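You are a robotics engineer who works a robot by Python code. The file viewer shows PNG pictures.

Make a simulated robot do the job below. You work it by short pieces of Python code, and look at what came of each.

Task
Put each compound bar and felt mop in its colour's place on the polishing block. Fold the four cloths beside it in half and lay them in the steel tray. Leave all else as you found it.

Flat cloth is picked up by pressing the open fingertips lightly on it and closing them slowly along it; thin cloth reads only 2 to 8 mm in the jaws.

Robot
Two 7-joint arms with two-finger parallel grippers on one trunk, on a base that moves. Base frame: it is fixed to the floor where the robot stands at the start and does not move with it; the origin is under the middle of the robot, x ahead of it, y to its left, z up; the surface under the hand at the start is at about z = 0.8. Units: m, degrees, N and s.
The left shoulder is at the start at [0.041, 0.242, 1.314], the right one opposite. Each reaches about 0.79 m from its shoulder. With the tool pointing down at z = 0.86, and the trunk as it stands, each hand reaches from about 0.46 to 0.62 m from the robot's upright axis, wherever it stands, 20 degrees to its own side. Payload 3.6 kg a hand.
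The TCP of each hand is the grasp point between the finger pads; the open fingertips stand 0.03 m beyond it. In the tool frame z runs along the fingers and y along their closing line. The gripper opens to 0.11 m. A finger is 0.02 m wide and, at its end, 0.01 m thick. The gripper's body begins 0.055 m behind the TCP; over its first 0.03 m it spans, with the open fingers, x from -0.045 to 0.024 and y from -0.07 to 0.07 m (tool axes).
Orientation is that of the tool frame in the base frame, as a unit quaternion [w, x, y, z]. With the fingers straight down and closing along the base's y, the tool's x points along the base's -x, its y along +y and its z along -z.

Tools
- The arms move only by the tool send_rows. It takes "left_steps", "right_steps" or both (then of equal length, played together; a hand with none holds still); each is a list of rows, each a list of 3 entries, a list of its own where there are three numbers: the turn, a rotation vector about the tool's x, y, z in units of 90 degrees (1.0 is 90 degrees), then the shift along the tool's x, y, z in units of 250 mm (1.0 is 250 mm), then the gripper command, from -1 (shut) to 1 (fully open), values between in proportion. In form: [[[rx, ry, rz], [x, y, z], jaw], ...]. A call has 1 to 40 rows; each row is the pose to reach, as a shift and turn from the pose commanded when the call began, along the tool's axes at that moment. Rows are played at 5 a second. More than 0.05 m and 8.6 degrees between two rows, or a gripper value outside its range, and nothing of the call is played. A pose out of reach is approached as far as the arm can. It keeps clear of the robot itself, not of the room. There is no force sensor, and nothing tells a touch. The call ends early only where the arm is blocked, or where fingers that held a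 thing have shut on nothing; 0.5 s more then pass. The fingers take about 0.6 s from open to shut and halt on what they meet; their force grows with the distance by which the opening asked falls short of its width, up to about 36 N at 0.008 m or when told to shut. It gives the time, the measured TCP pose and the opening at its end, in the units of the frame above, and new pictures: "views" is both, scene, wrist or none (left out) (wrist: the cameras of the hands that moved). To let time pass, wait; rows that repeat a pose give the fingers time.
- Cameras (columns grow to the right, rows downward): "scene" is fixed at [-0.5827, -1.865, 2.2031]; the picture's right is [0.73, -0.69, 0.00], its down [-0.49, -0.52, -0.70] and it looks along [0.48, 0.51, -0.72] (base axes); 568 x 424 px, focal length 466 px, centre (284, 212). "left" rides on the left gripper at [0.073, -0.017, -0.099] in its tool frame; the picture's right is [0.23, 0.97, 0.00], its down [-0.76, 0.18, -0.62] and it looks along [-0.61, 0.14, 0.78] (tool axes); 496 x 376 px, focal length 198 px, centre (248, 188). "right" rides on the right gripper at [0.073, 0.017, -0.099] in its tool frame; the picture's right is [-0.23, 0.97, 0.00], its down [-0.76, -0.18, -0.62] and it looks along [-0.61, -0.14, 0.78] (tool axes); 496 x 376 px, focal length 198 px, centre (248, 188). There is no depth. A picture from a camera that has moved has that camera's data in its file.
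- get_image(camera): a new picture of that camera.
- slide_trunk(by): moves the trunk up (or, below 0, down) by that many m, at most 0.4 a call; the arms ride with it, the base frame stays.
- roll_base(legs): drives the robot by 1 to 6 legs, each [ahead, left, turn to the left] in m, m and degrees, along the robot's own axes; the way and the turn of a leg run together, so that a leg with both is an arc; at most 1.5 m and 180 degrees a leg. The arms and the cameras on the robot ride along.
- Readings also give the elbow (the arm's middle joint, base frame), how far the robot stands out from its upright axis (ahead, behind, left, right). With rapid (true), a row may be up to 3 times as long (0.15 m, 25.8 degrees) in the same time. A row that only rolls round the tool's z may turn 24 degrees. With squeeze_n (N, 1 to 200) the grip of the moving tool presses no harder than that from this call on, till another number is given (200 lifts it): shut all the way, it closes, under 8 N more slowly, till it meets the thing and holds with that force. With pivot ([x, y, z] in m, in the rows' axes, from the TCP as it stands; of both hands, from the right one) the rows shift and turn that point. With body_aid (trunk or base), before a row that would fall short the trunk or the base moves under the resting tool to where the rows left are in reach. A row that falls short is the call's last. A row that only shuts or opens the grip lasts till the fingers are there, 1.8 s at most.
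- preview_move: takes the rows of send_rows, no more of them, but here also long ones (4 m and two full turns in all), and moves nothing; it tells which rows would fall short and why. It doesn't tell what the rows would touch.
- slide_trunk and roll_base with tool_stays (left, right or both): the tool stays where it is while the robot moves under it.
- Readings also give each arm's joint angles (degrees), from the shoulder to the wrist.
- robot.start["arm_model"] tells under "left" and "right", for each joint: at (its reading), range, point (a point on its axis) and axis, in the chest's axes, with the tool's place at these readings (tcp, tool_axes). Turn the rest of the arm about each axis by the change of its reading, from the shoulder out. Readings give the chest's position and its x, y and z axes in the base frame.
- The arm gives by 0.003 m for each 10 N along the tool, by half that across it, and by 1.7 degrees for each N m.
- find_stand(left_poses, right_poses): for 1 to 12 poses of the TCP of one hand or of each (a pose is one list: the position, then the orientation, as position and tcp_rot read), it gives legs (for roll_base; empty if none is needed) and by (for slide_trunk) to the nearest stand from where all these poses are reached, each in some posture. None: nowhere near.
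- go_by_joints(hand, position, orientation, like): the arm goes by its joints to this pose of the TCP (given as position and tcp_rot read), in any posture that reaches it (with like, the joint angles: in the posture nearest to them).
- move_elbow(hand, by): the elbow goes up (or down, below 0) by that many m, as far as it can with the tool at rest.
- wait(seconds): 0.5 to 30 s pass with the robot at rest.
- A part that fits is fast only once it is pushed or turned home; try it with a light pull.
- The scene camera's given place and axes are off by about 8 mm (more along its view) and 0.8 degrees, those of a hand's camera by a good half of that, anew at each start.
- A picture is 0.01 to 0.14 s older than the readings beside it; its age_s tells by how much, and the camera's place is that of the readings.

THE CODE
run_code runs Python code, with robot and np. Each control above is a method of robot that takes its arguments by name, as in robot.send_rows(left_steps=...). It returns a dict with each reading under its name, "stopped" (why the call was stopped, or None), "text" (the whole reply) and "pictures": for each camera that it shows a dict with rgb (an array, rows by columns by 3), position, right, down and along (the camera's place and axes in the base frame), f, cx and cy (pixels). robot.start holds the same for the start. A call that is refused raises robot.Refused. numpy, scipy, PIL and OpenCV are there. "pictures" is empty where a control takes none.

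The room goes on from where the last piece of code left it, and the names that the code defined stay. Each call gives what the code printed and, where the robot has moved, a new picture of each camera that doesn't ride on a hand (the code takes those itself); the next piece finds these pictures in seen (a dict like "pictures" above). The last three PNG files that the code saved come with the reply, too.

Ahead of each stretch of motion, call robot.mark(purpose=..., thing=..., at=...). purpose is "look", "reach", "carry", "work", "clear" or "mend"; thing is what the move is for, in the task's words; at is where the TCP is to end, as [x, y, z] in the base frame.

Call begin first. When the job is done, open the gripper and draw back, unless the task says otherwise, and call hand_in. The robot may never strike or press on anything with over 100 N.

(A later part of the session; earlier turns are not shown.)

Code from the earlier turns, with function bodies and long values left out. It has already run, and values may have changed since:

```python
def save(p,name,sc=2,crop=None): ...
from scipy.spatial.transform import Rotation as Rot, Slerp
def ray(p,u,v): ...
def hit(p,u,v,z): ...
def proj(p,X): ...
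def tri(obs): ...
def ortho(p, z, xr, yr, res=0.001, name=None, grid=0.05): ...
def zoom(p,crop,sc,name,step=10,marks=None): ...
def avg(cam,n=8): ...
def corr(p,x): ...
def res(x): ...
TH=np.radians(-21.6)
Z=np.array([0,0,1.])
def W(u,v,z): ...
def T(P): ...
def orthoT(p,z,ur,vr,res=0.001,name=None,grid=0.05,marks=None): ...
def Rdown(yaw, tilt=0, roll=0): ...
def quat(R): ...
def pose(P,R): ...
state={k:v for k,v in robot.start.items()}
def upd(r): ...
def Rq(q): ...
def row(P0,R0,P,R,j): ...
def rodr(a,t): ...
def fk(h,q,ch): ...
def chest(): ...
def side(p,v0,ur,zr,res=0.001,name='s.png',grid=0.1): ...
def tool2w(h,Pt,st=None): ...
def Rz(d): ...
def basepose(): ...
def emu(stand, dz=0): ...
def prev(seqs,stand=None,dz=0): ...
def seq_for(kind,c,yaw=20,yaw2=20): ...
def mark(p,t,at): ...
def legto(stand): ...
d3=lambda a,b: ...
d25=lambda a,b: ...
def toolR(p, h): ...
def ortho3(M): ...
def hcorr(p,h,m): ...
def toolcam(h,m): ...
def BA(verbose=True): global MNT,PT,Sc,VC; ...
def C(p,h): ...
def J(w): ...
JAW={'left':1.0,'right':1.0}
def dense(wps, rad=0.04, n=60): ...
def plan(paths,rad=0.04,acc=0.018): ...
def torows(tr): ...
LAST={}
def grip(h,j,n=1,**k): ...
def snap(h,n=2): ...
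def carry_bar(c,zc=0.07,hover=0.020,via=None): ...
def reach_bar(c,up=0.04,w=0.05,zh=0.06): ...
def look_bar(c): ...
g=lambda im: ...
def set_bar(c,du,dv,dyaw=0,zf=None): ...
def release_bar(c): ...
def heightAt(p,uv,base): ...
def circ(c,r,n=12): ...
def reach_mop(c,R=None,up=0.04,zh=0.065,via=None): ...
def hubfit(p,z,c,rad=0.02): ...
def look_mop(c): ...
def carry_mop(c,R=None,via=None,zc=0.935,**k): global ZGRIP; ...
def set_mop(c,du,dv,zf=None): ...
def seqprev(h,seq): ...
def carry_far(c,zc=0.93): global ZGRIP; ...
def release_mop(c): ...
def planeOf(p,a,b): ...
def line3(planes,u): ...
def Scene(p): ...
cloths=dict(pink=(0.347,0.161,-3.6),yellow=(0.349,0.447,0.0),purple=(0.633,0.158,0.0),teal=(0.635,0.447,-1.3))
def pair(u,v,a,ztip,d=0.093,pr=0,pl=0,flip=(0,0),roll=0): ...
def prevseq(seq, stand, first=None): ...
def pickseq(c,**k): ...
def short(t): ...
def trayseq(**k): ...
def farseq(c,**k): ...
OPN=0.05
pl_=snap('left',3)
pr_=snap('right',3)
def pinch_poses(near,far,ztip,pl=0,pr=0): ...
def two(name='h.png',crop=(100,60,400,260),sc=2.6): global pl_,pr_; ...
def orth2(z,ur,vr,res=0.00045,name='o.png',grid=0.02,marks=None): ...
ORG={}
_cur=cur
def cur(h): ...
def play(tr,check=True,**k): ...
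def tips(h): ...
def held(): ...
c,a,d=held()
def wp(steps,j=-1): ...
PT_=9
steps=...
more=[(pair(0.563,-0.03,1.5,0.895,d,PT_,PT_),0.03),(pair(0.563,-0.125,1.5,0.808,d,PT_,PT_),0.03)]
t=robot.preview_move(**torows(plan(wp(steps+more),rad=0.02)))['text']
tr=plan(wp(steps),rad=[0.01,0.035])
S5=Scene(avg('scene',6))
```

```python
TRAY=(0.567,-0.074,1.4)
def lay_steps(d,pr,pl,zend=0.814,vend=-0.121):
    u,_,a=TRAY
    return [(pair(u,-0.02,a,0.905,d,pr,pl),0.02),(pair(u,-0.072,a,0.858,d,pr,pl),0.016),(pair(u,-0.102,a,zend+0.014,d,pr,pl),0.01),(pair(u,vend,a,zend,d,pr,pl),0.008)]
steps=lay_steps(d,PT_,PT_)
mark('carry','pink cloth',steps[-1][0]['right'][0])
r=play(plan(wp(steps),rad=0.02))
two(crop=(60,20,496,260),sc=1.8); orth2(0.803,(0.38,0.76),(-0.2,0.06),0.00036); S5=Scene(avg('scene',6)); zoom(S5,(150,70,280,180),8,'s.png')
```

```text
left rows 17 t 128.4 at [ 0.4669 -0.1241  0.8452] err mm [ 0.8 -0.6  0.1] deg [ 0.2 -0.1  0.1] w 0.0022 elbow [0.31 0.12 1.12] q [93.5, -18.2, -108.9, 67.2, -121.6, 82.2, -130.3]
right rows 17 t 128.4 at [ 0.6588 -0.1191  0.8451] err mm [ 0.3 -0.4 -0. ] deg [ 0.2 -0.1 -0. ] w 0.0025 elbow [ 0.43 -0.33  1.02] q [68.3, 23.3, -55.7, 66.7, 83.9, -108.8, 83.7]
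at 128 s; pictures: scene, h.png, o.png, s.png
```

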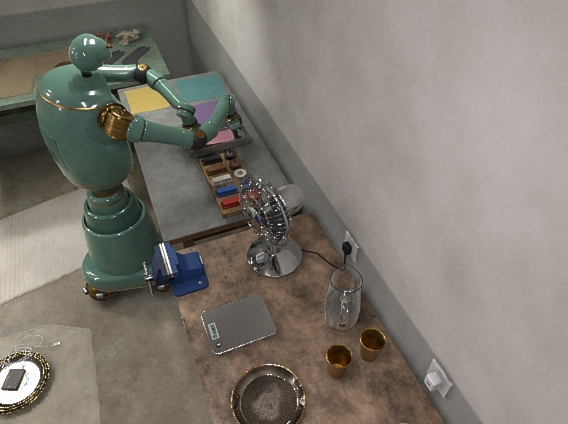

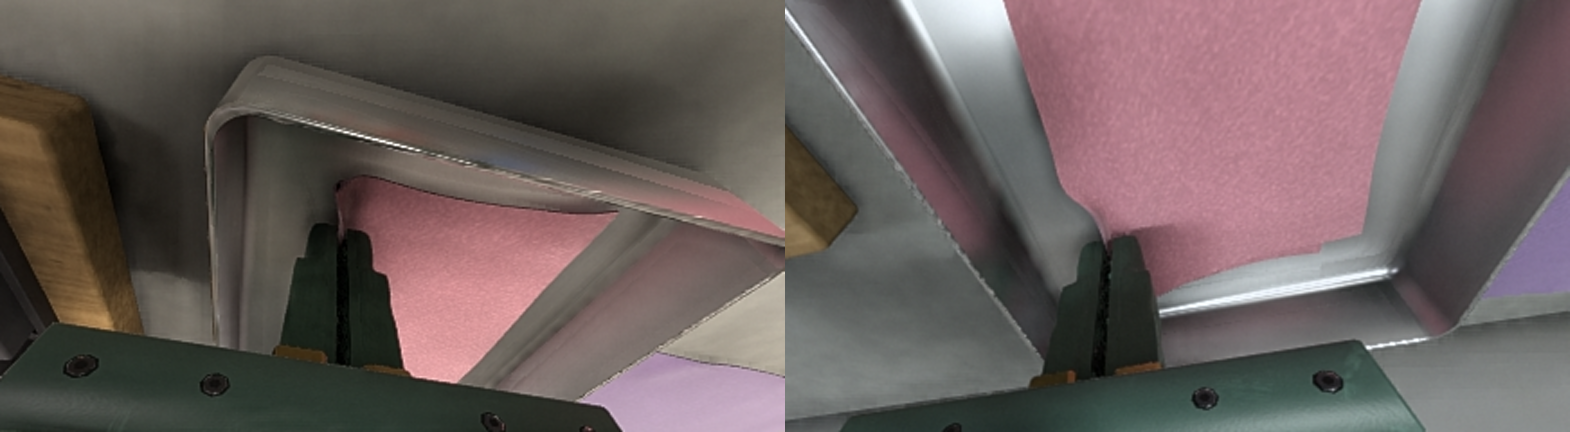

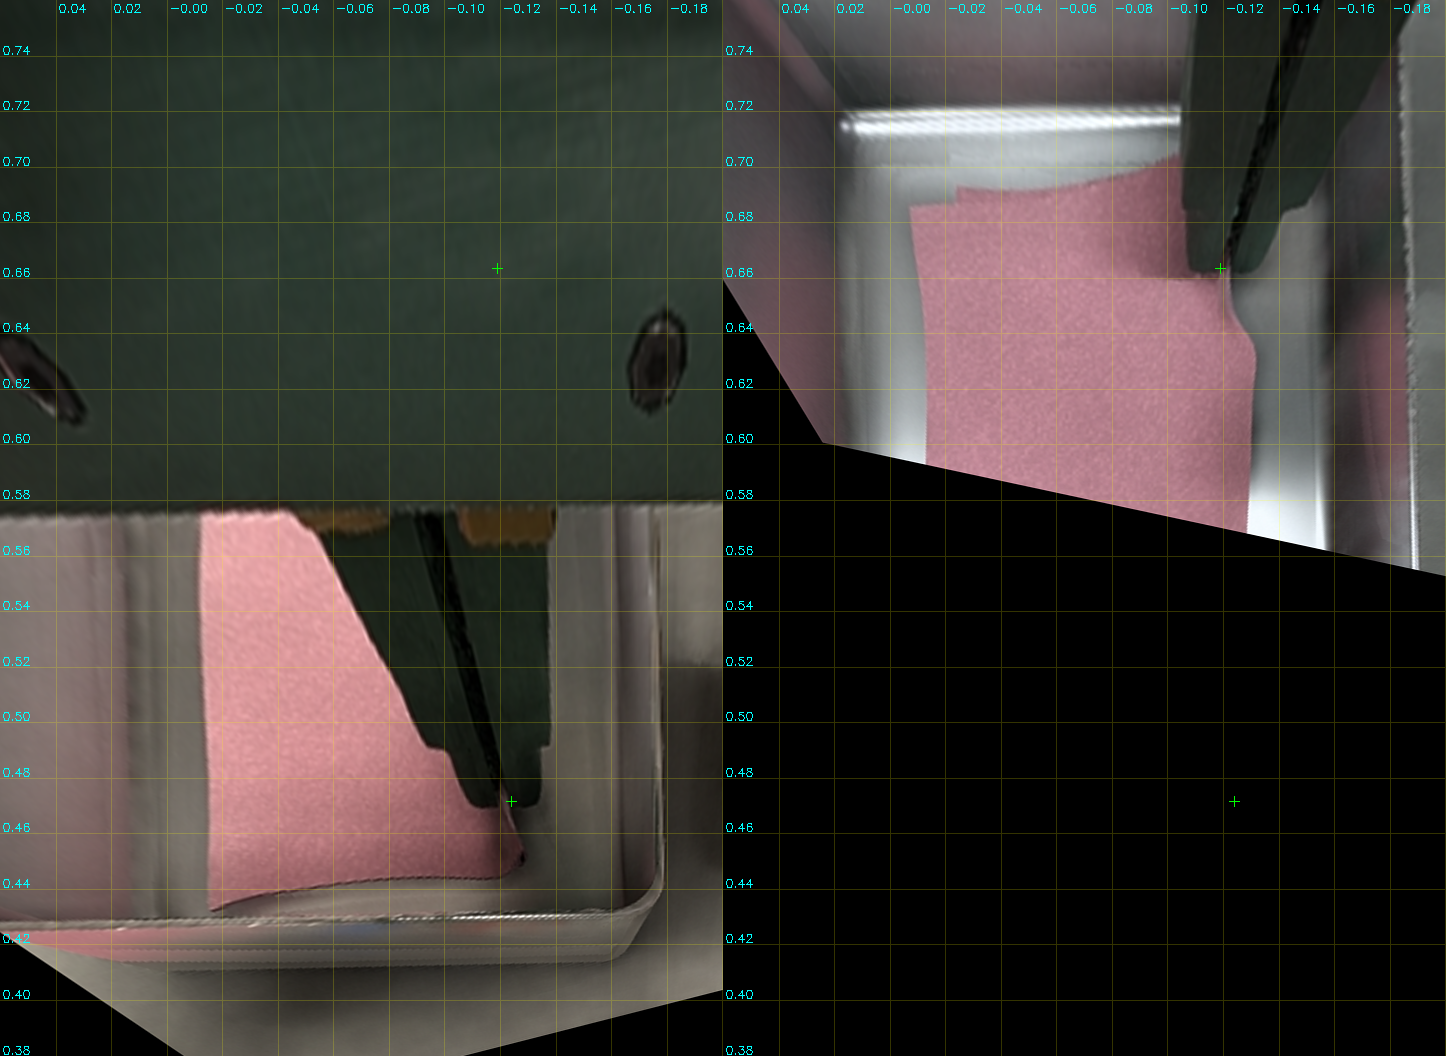

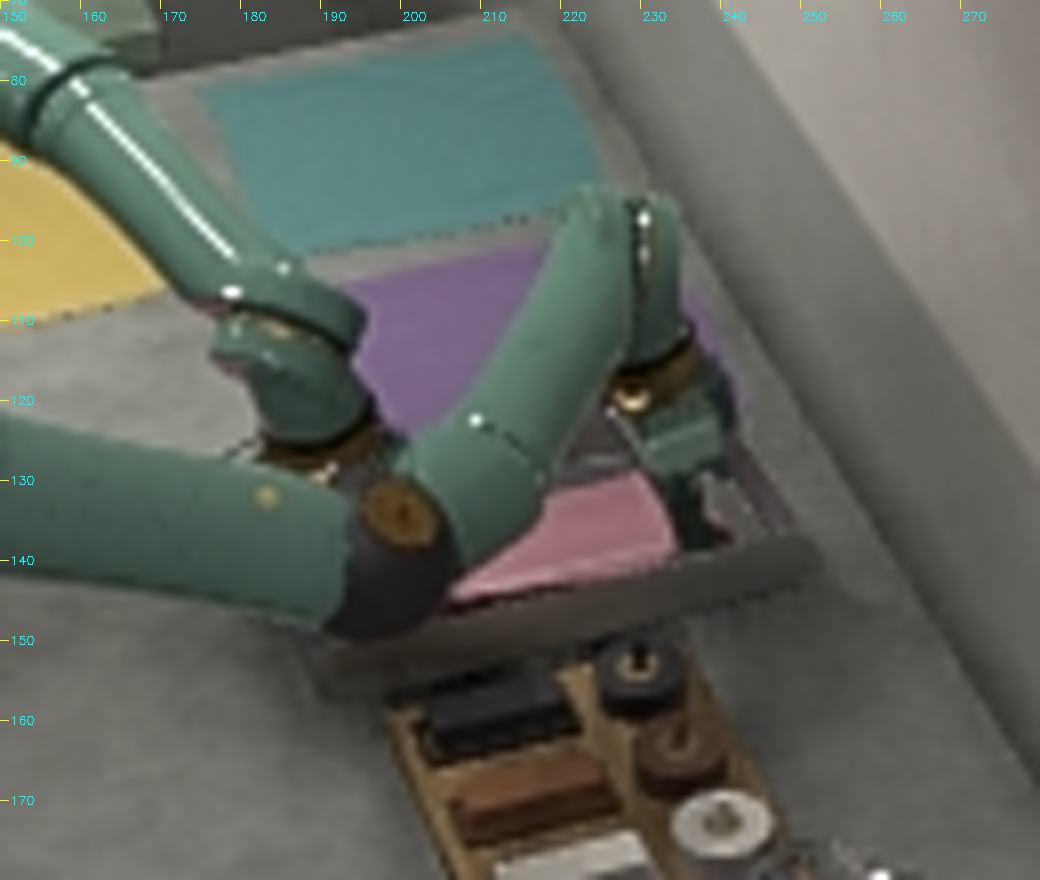

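```python
mark('clear','pink cloth',cur('right')[0]+0.08*Z)
def open2(w):
    rows=[[[0,0,0],[0,0,0],J(w)]]
    r=upd(robot.send_rows(left_steps=rows,right_steps=rows)); JAW.update(left=J(w),right=J(w)); print(r['time'],r['left_gripper_width'],r['right_gripper_width'],r['stopped'])
open2(0.026)
two(crop=(60,20,496,260),sc=1.8); orth2(0.803,(0.38,0.76),(-0.2,0.06),0.00036)
```

```text
128.9 0.0264 0.0264 None
at 129 s; pictures: scene, h.png, o.png
```

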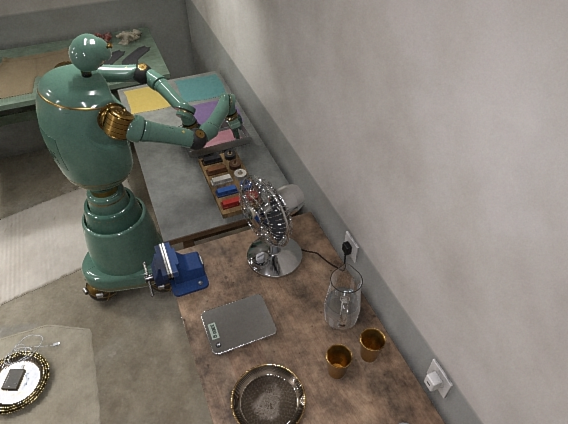

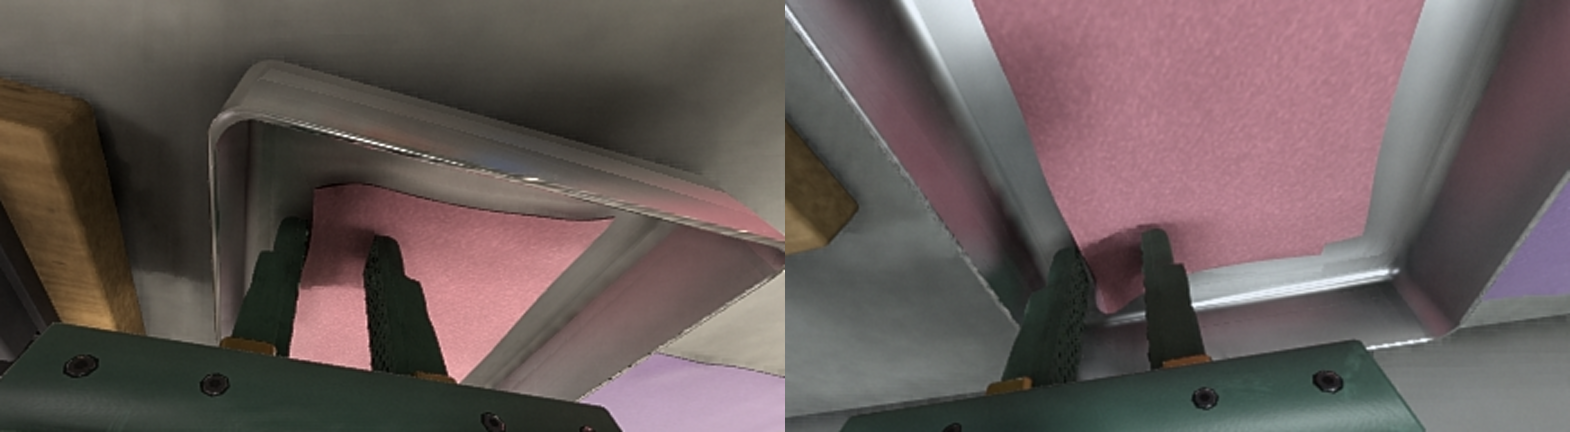

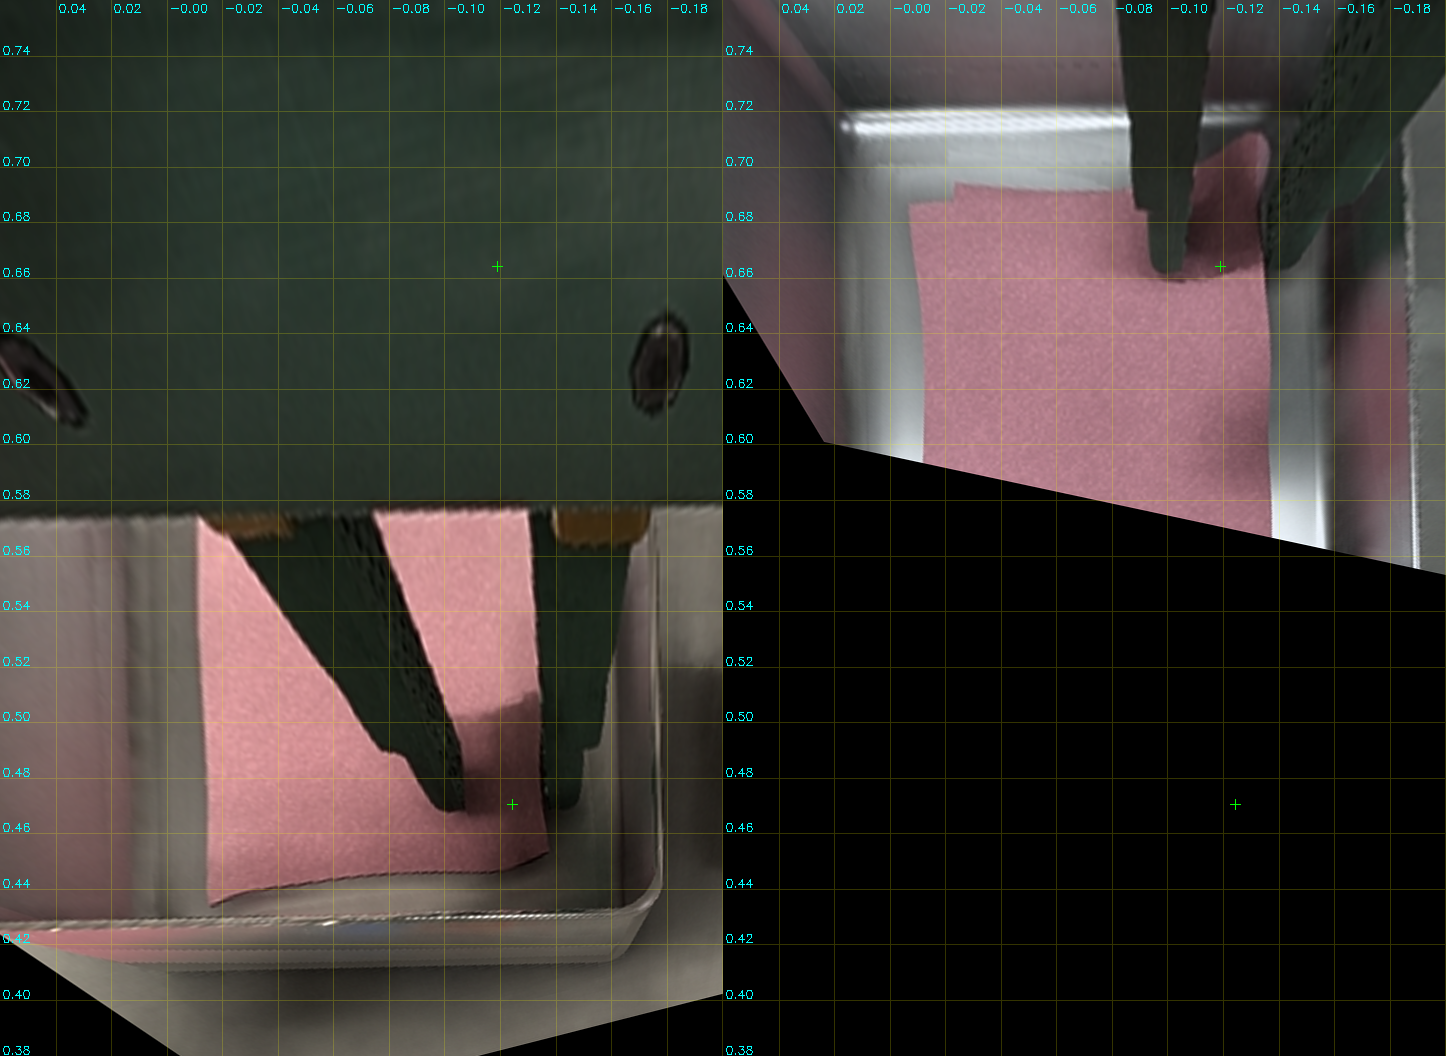

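```python
def prevseq(seq,stand):
    f=emu(stand); kw={}
    for h in('right','left'):
        P0,R0=cur(h); L=[(P0+0.07*Z,R0)]+[f(*s[h]) for s in seq]
        kw[h+'_steps']=[row(P0,R0,P,R,0) for P,R in L]
    try: return robot.preview_move(**kw)['text']
    except robot.Refused as e: return 'REFUSED '+str(e)
def farseq(c,**k):
    u,v,a=cloths[c]
    return [pair(u-0.01,v,a,0.875,**k),pair(u,v,a,0.797,**k),pair(u,v,a,0.84,**k),pair(u-0.06,v,a,0.94,**k)]
for hd in (17.5,21):
  for vb in (0.09,0.11,0.13,0.15,0.17):
    st=(-0.006,vb,hd)
    print(st,[ (pp_,short(prevseq(farseq('purple',pr=pp_,pl=pp_,d=0.094),st))) for pp_ in(10,13,16)])
```

```text
(-0.006, 0.09, 17.5) [(10, 'r r3,4 the arm is str 0.074'), (13, 'r r3,4 the arm is str 0.04'), (16, 'r r3,5 the arm is str 0.011')]
(-0.006, 0.11, 17.5) [(10, 'r r3,4 the arm is str 0.04'), (13, 'r r3 the arm is str 0.01'), (16, 'OK')]
(-0.006, 0.13, 17.5) [(10, 'r r3 the arm is str 0.016'), (13, 'OK'), (16, 'OK')]
(-0.006, 0.15, 17.5) [(10, 'OK'), (13, 'OK'), (16, 'OK')]
(-0.006, 0.17, 17.5) [(10, 'OK'), (13, 'OK'), (16, 'OK')]
(-0.006, 0.09, 21) [(10, 'r r3 the arm is str 0.02'), (13, 'OK'), (16, 'OK')]
(-0.006, 0.11, 21) [(10, 'OK'), (13, 'OK'), (16, 'OK')]
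(-0.006, 0.13, 21) [(10, 'OK'), (13, 'OK'), (16, 'OK')]
(-0.006, 0.15, 21) [(10, 'l r3,4 joint 2 at its 0.029'), (13, 'OK'), (16, 'OK')]
(-0.006, 0.17, 21) [(10, 'l r2,3,4 joint 2 at its 0.008'), (13, 'l r3,4 joint 2 at its 0.065'), (16, 'l r3,4 joint 2 at its 0.027')]
at 129 s; pictures: scene
```

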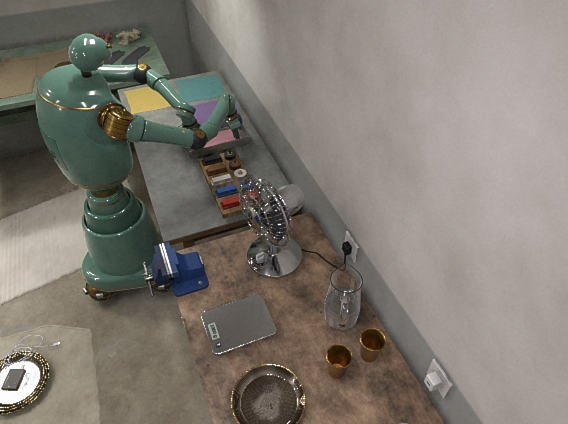

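```python
HD=basepose()[1]-np.degrees(TH); print(HD)
ST=(-0.006,0.15,HD); PT_=13; f=emu(ST); u,v,a=cloths['purple']; hov=pair(u-0.005,v,a,0.885,0.094,PT_,PT_)
tr=plan({h:[(cur(h)[0]+0.055*Z,cur(h)[1],JAW[h],0.025),(*f(*hov[h]),J(OPN))] for h in hov},rad=0.02)
mark('reach','purple cloth',pair(u,v,a,0.80,0.094,PT_,PT_)['right'][0])
play(tr)
two('h0.png',crop=(60,20,496,260),sc=1.8); PINK_DONE=(pl_,pr_); orth2(0.803,(0.38,0.76),(-0.2,0.06),0.00036,'o0.png')
lg=legto(ST); lg[2]=0
r=upd(robot.roll_base(legs=[lg])); print(r['stopped'],r['time'],tips('left'),tips('right'),T(basepose()[0]),basepose()[1])
two(crop=(0,0,496,260),sc=1.6); orth2(0.7985,(0.47,0.80),(-0.01,0.33))
```

```text
17.900000000000002
right rows 6 t 130.7 at [ 0.7148 -0.0949  0.9163] err mm [-0.8 -0.7 -0.1] deg [ 0.1 -0.1  0.4] w 0.0505 elbow [ 0.45 -0.27  1.08] q [80.1, 14.9, -54.5, 49.4, 81.5, -108.0, 76.9]
left rows 6 t 130.7 at [ 0.528  -0.0938  0.9159] err mm [ 0.4  0.4 -0.5] deg [-0.2 -0.1 -0.1] w 0.0502 elbow [0.31 0.13 1.16] q [101.3, -15.9, -105.5, 61.7, -116.5, 83.0, -141.9]
None 133.2 [0.53707954 0.16035581 0.88758484] [0.72318329 0.1592926  0.88787684] [-0.00213181  0.15424699  0.        ] -4.3
at 133 s; pictures: scene, o0.png, h.png, o.png
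```

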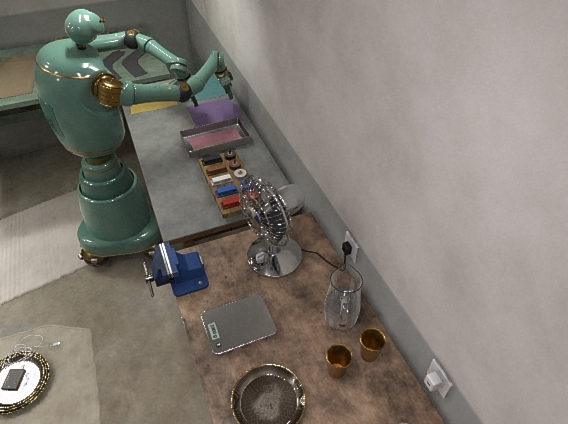

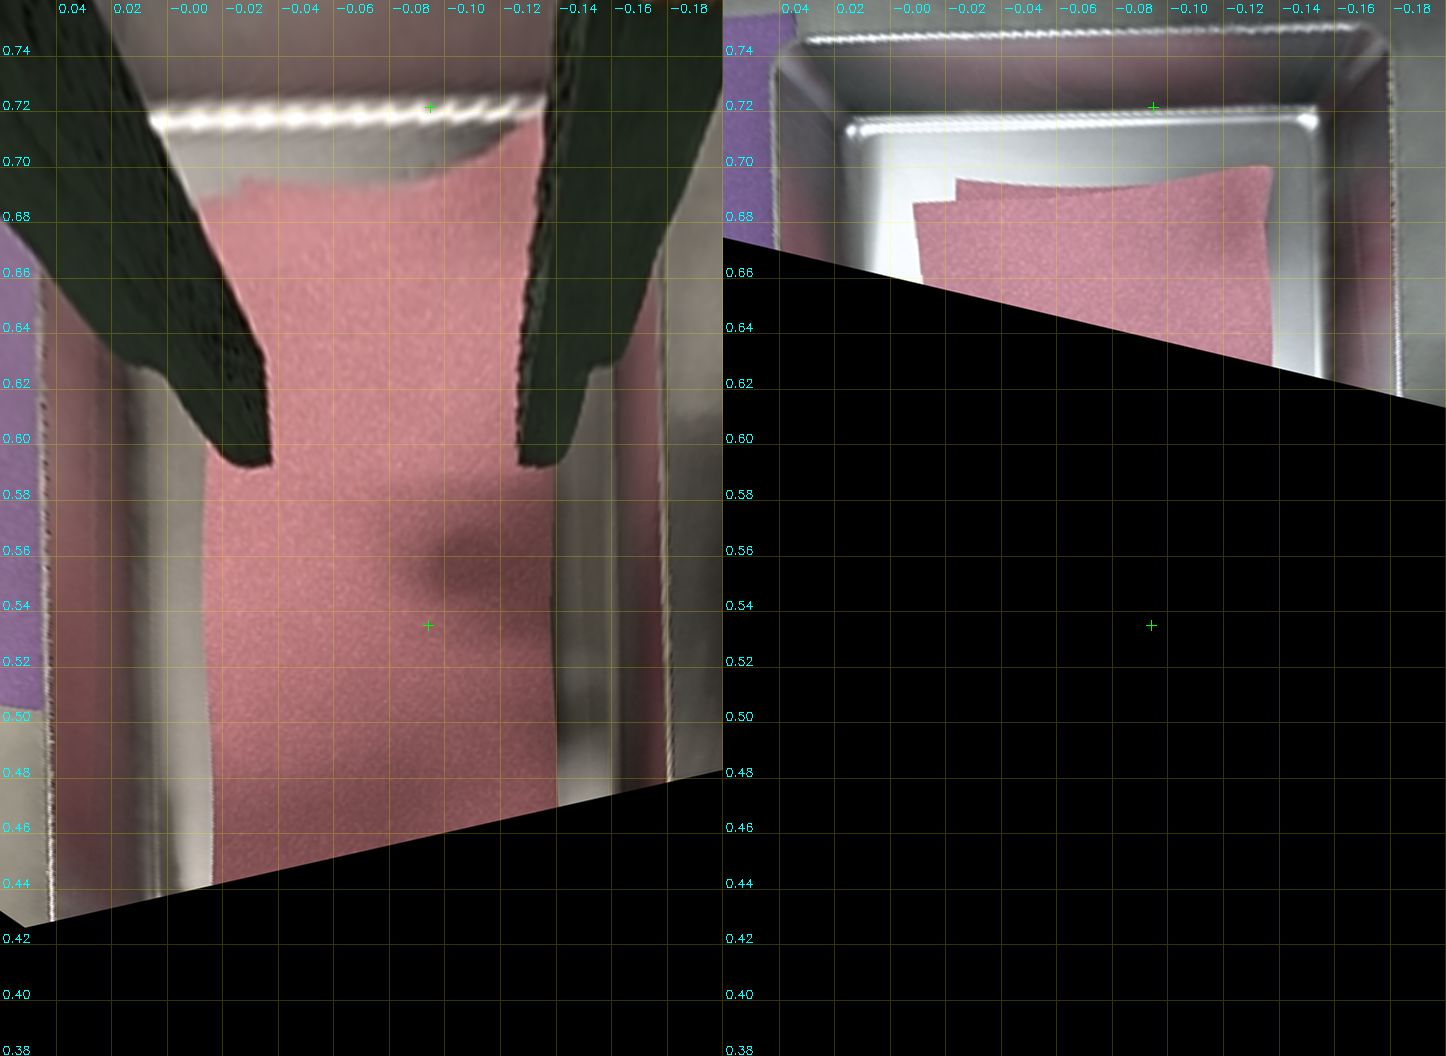

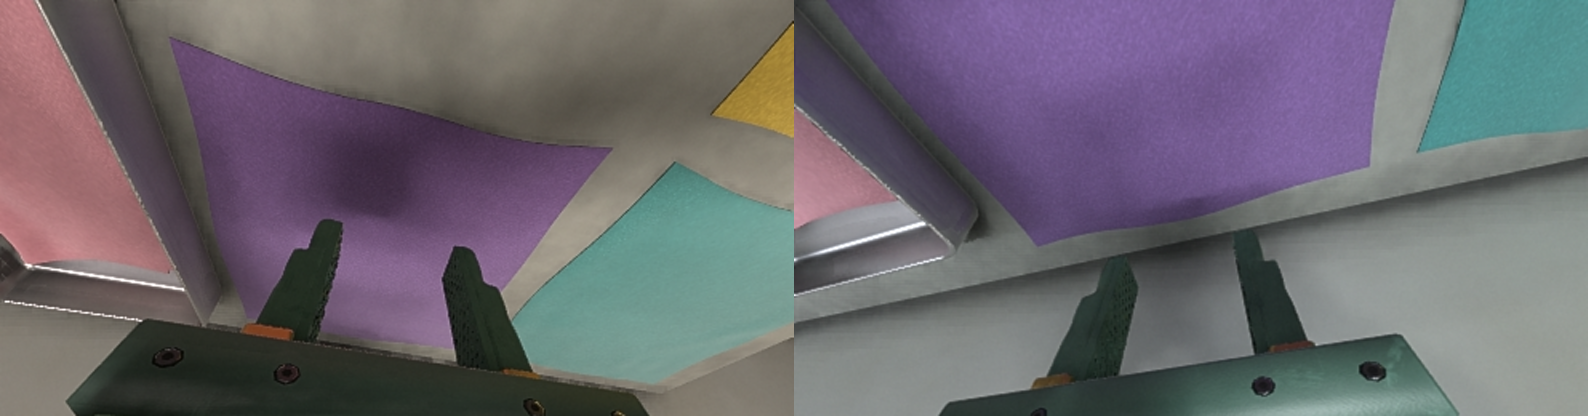

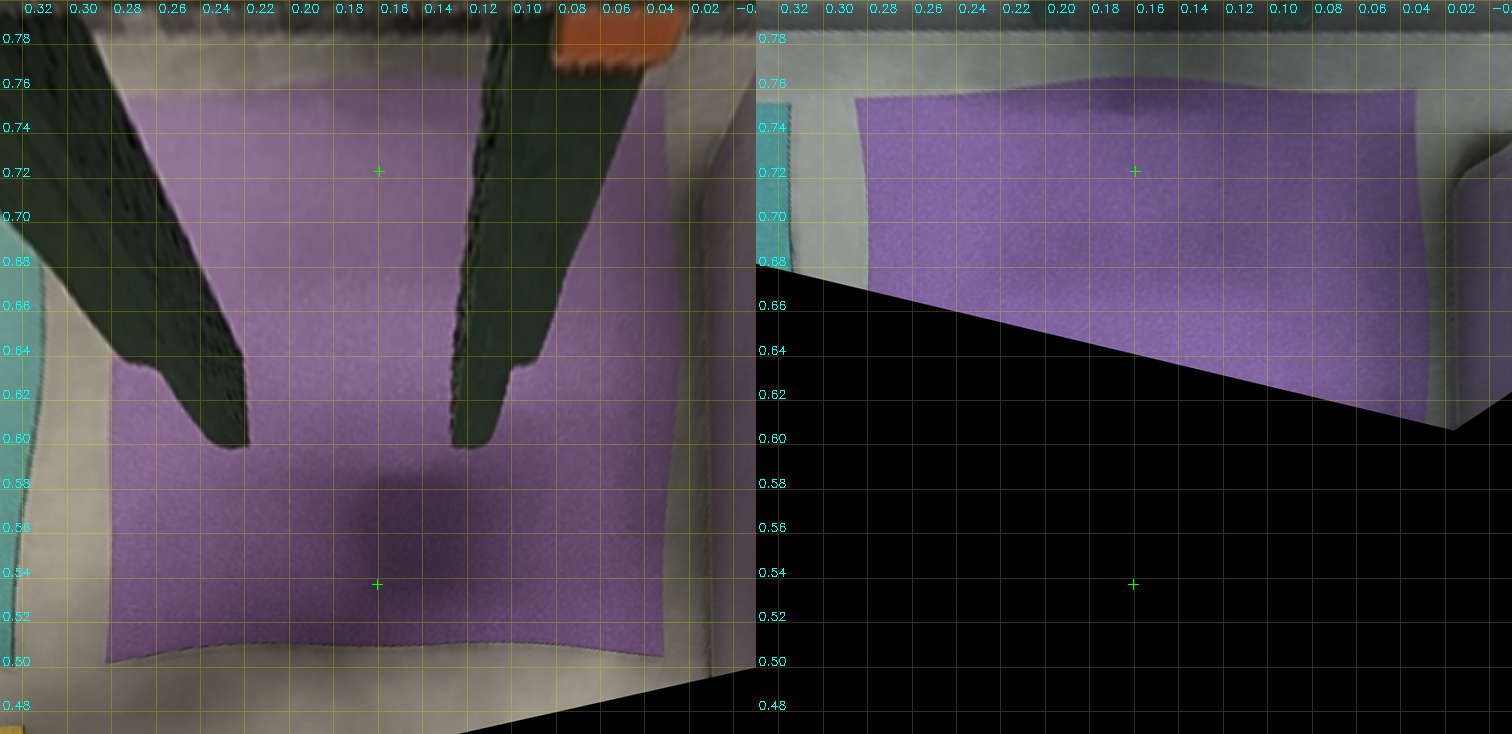

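```python
def touch(name,near,far,ztip,pl,pr):
    pp=pinch_poses(near,far,ztip,pl,pr)
    mark('reach',name+' cloth',pp['right'][0])
    tr=plan({h:[(pp[h][0]+0.03*Z,pp[h][1],J(OPN)),(pp[h][0]+0.008*Z,pp[h][1],J(OPN),0.02),(pp[h][0],pp[h][1],J(OPN),0.005)] for h in pp},rad=0.01)
    play(tr); return {h:cur(h)[0][2]-pp[h][0][2] for h in pp}
def close2(name,dz):
    mark('work',name+' cloth',cur('right')[0])
    ws=[0.045,0.039,0.033,0.027,0.021,0.014,0.007,0.0,0.0]; kw={}
    for h in('left','right'):
        sh=LAST[h][1].T@(dz[h]*Z)/0.25; kw[h+'_steps']=[[[0,0,0],[float(x) for x in sh],J(w)] for w in ws]
    r=upd(robot.send_rows(**kw)); JAW.update(left=-1,right=-1)
    for h in('left','right'): ORG[h]=(LAST[h][0]+dz[h]*Z,LAST[h][1])
    print(r['time'],r['left_gripper_width'],r['right_gripper_width'],r['stopped'],r['left_position'][2],r['right_position'][2])
e=touch('purple',(0.541,0.1565),(0.731,0.158),0.799,PT_,PT_); print(e)
two()
```

```text
left rows 6 t 134.6 at [0.5343 0.1557 0.8344] err mm [ 0.  -0.7  4. ] deg [-0.3 -0.2 -0.1] w 0.0502 elbow [0.31 0.37 1.11] q [91.2, -18.3, -110.1, 54.1, -119.2, 74.9, -140.1]
right rows 6 t 134.6 at [0.725  0.1569 0.8345] err mm [ 0.8 -1.   4.1] deg [ 0.  -0.2  0.2] w 0.0502 elbow [0.43 0.01 1.06] q [76.9, 8.6, -56.6, 33.3, 71.7, -90.1, 63.9]
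{'left': np.float64(0.00403186304017622), 'right': np.float64(0.004131863040176209)}
at 135 s; pictures: scene, h.png
```

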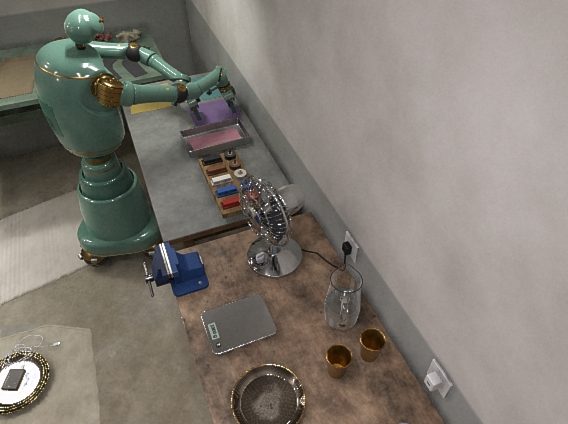

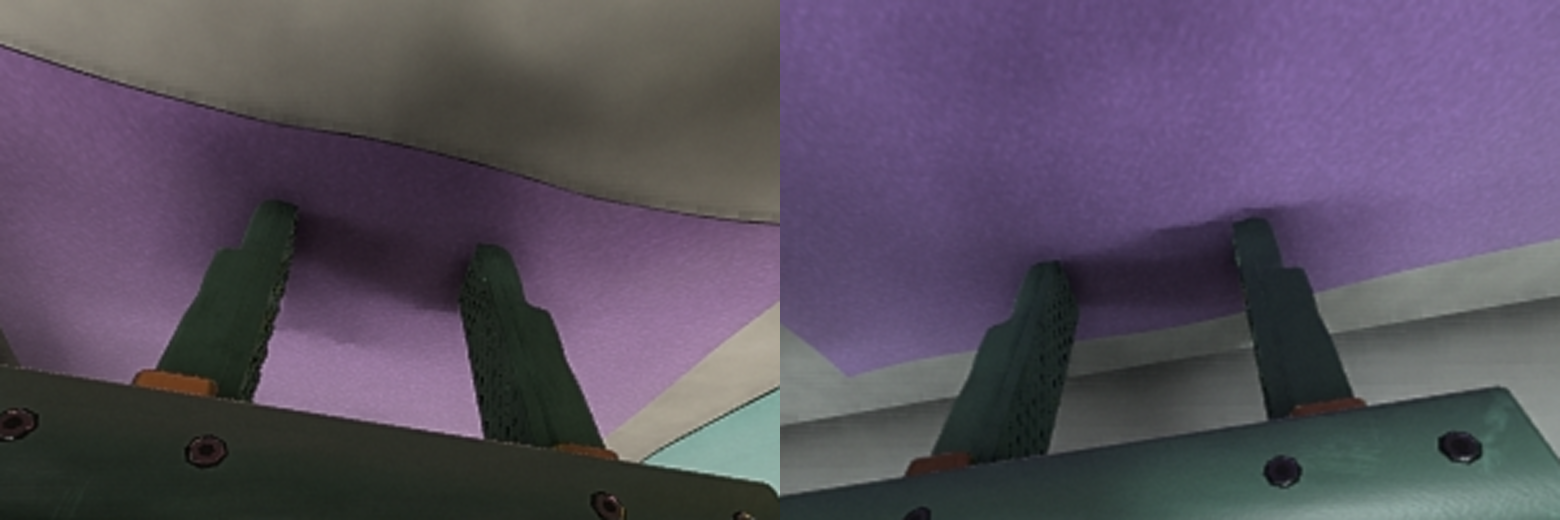

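```python
close2('purple',{h:e[h]-0.0032 for h in e})
two(crop=(60,20,440,260),sc=2.1); orth2(0.7985,(0.47,0.80),(-0.01,0.33))
```

```text
138.2 0.0022 0.0022 None 0.8343 0.8346
at 138 s; pictures: scene, h.png, o.png
```

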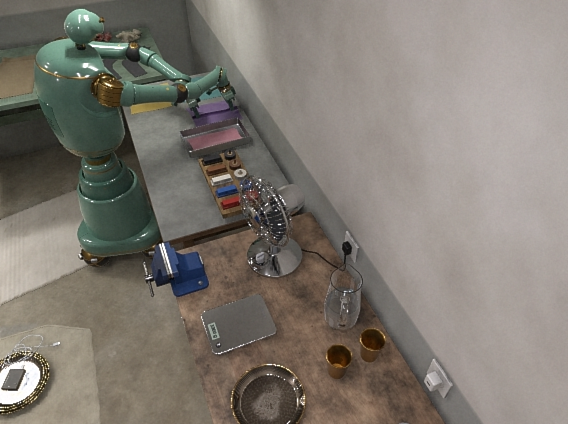

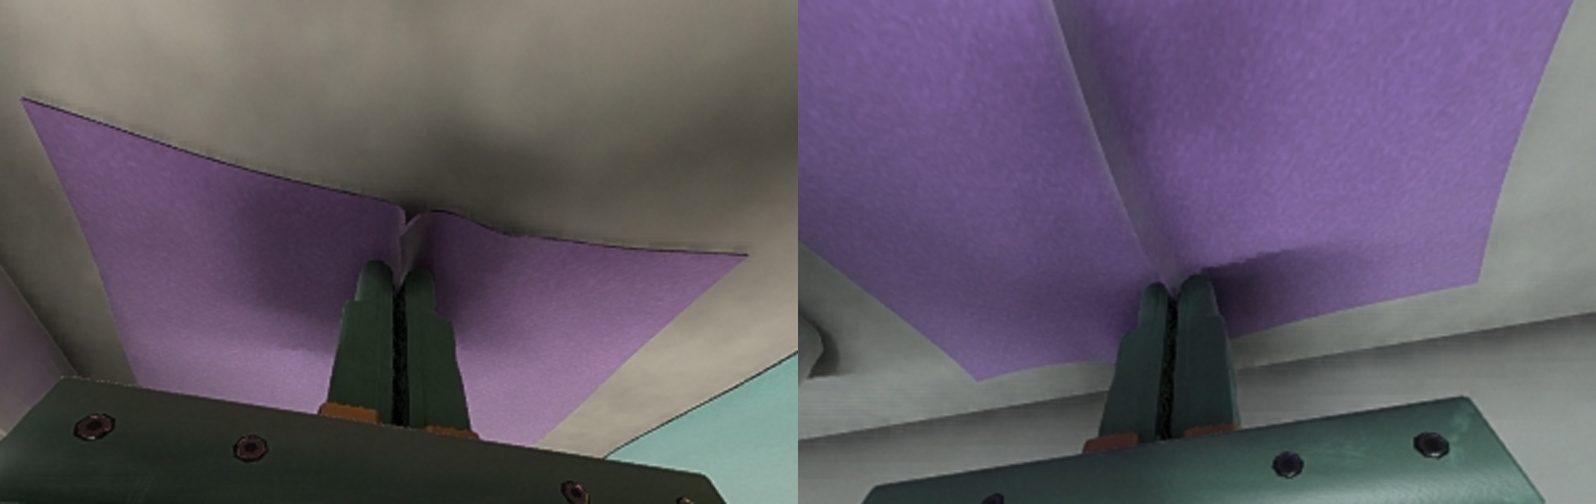

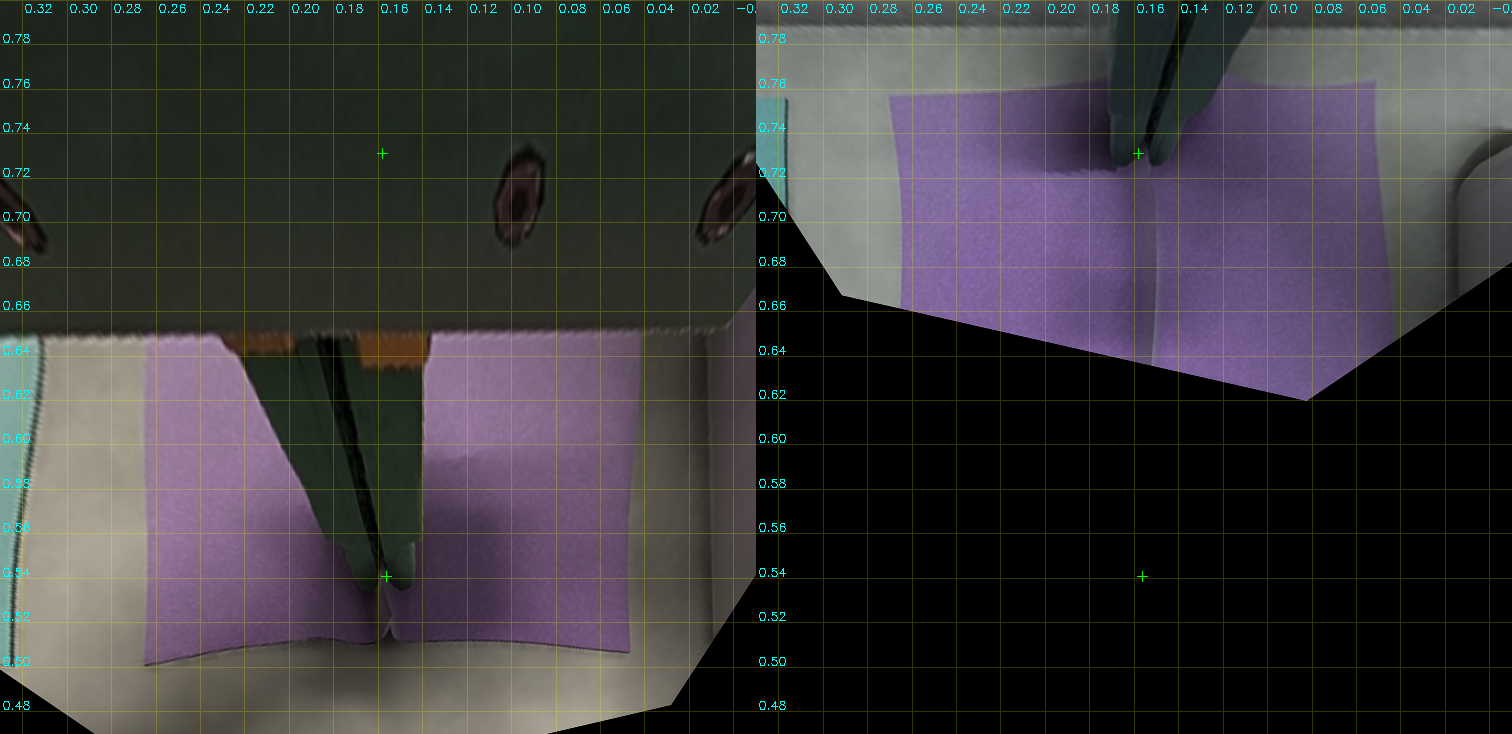

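```python
c,a,d=held(); print(c,a,d); HD=basepose()[1]-np.degrees(TH)
for pt in (13,16):
  for vb in (-0.09,-0.075,-0.06,-0.045,-0.03):
    st=(-0.006,vb,HD); u=TRAY[0]
    seq=[pair(u,-0.03,1.4,0.925,d,pt,pt)]+[s for s,_ in lay_steps(d,pt,pt,0.822)[1:]]+[pair(u,-0.121,1.4,0.88,d,pt,pt)]
    print(pt,vb,short(prevseq(seq,st)))
```

```text
[0.636     0.15725   0.8020189] 0.4523257042268125 0.09500296048018712
13 -0.09 OK
13 -0.075 OK
13 -0.06 OK
13 -0.045 l r5,6 joint 2 at its 0.01
13 -0.03 l r4,5,6 joint 2 at its 0.006
16 -0.09 OK
16 -0.075 OK
16 -0.06 OK
16 -0.045 l r5,6 joint 2 at its 0.006
16 -0.03 l r5,6 joint 2 at its 0.022
at 138 s; pictures: scene
```

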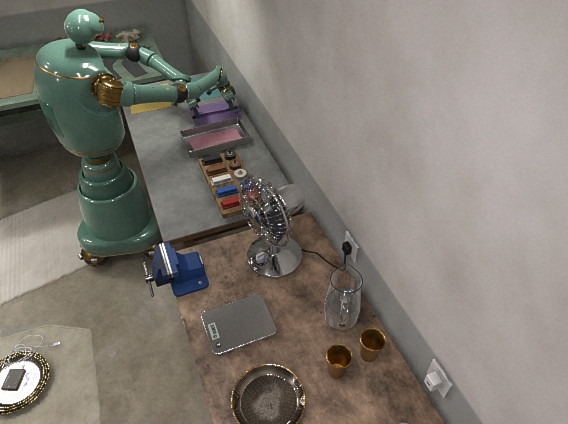

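```python
def lift_and_ride(name,ST,pt,vh=-0.012,zh=0.93):
    c,a,d=held(); f=emu(ST); tgt=pair(TRAY[0],vh,TRAY[2],zh,d,pt,pt); pre={h:f(*tgt[h]) for h in tgt}
    up={h:(cur(h)[0]+0.03*Z,cur(h)[1]) for h in tgt}
    up2={h:(0.7*cur(h)[0]+0.3*pre[h][0]+0.07*Z,cur(h)[1]) for h in tgt}
    tr=plan(wp([(up,0.012),(up2,0.025),(pre,0.03)]),rad=[0.01,0.03])
    mark('work',name+' cloth',pre['right'][0]); play(tr)
    assert state['left_gripper_width']>0.001 and state['right_gripper_width']>0.001
    two('h0.png',crop=(0,0,496,260),sc=1.6)
    lg=legto(ST)
    if abs(lg[2])<1: lg[2]=0
    mark('carry',name+' cloth',tgt['right'][0])
    r=upd(robot.roll_base(legs=[lg])); print(r['stopped'],r['time'],tips('left'),tips('right'),T(basepose()[0]),basepose()[1],r['left_gripper_width'],r['right_gripper_width'])
    two(crop=(0,0,496,260),sc=1.6); S5=Scene(avg('scene',4)); zoom(S5,(140,50,280,180),7,'s.png')
lift_and_ride('purple',(-0.006,-0.075,HD),PT_)
```

```text
left rows 10 t 140.8 at [0.4685 0.2145 0.9611] err mm [-0.5 -0.2 -0.3] deg [-0.   0.1  0. ] w 0.0022 elbow [0.3  0.48 1.21] q [109.2, 1.3, -103.3, 92.2, -118.9, 86.4, -128.9]
right rows 10 t 140.8 at [0.6589 0.2191 0.9615] err mm [-0.1 -0.3  0.1] deg [ 0.1  0.  -0.2] w 0.0022 elbow [0.44 0.   1.08] q [81.3, 11.3, -56.2, 62.6, 90.6, -123.4, 97.8]
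None 143.6 [ 0.47217718 -0.01958926  0.93146366] [ 0.66286951 -0.01524459  0.93136054] [-0.00393554 -0.0788886   0.        ] -4.4 0.0022 0.0022
at 144 s; pictures: scene, h0.png, h.png, s.png
```

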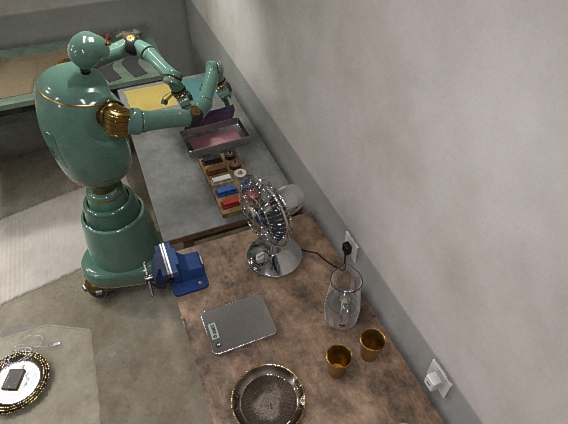

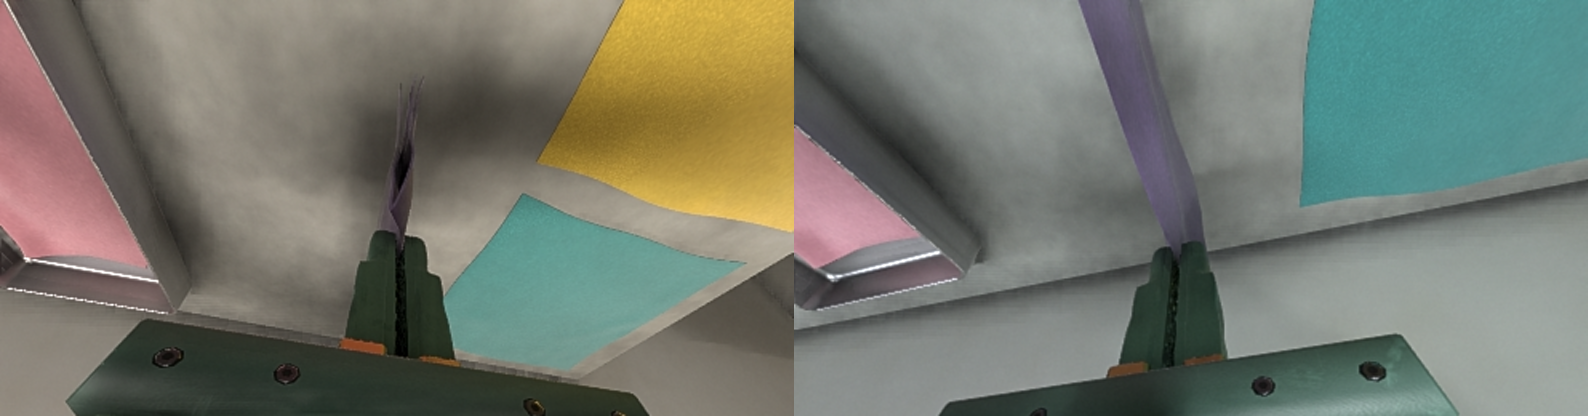

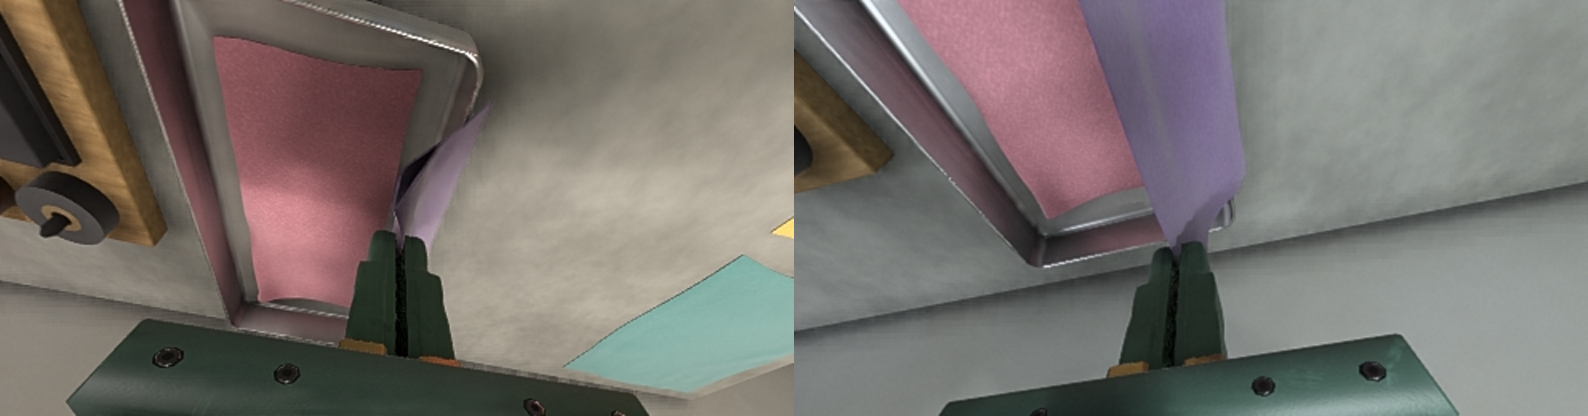

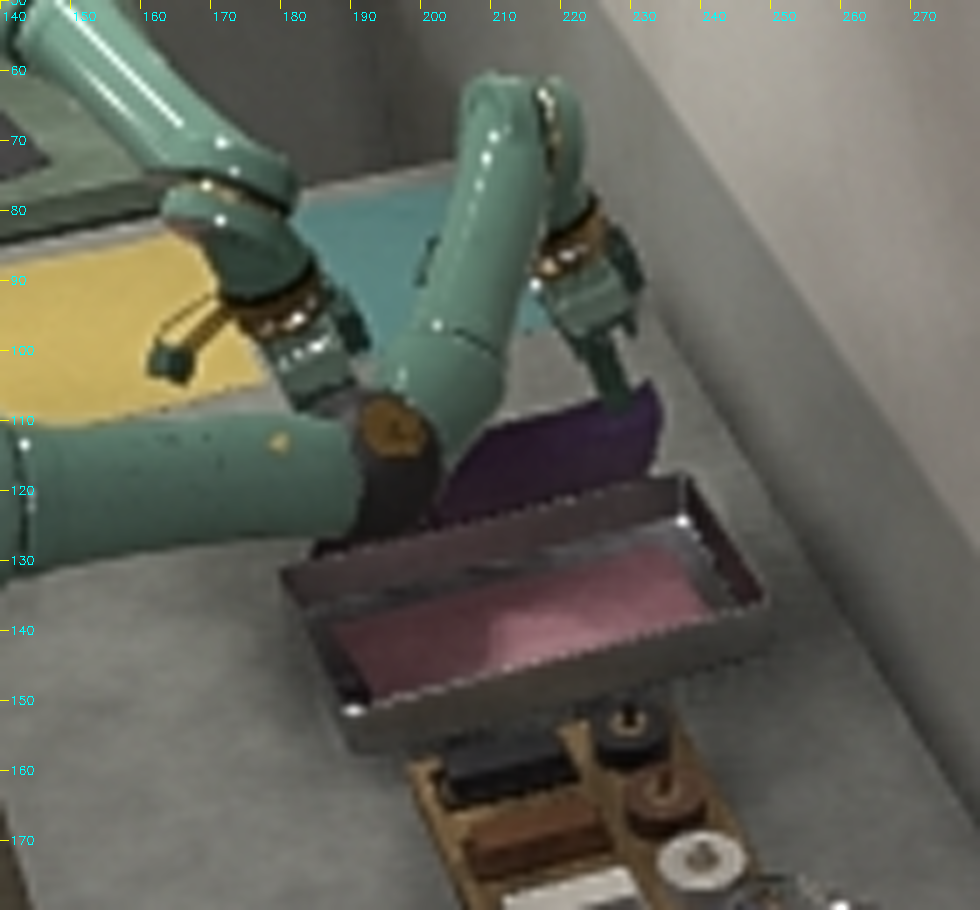

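```python
def lay(name,pt,zend,vend=-0.121):
    c,a,d=held(); u,_,a=TRAY
    steps=[(pair(u,-0.042,a,0.893,d,pt,pt),0.02),(pair(u,-0.074,a,max(0.86,zend+0.03),d,pt,pt),0.016),(pair(u,-0.102,a,zend+0.013,d,pt,pt),0.01),(pair(u,vend,a,zend,d,pt,pt),0.008)]
    mark('carry',name+' cloth',steps[-1][0]['right'][0])
    play(plan(wp(steps),rad=0.02))
    two(crop=(60,20,496,260),sc=1.8); orth2(zend-0.014,(0.38,0.76),(-0.2,0.06),0.00036)
orth2(0.803,(0.38,0.76),(-0.2,0.06),0.00036,'o0.png')
lay('purple',PT_,0.823)
```

```text
left rows 13 t 147.1 at [ 0.4649 -0.1226  0.8544] err mm [-0.   0.9  0. ] deg [0.1 0.  0.1] w 0.0022 elbow [0.31 0.13 1.13] q [95.3, -21.1, -110.2, 67.8, -123.0, 80.4, -125.1]
right rows 13 t 147.1 at [ 0.6554 -0.1178  0.8546] err mm [-0.2  1.   0.2] deg [ 0.2  0.  -0.2] w 0.0022 elbow [ 0.42 -0.33  1.02] q [65.7, 27.9, -54.1, 74.9, 81.5, -108.9, 85.6]
at 147 s; pictures: scene, o0.png, h.png, o.png
```

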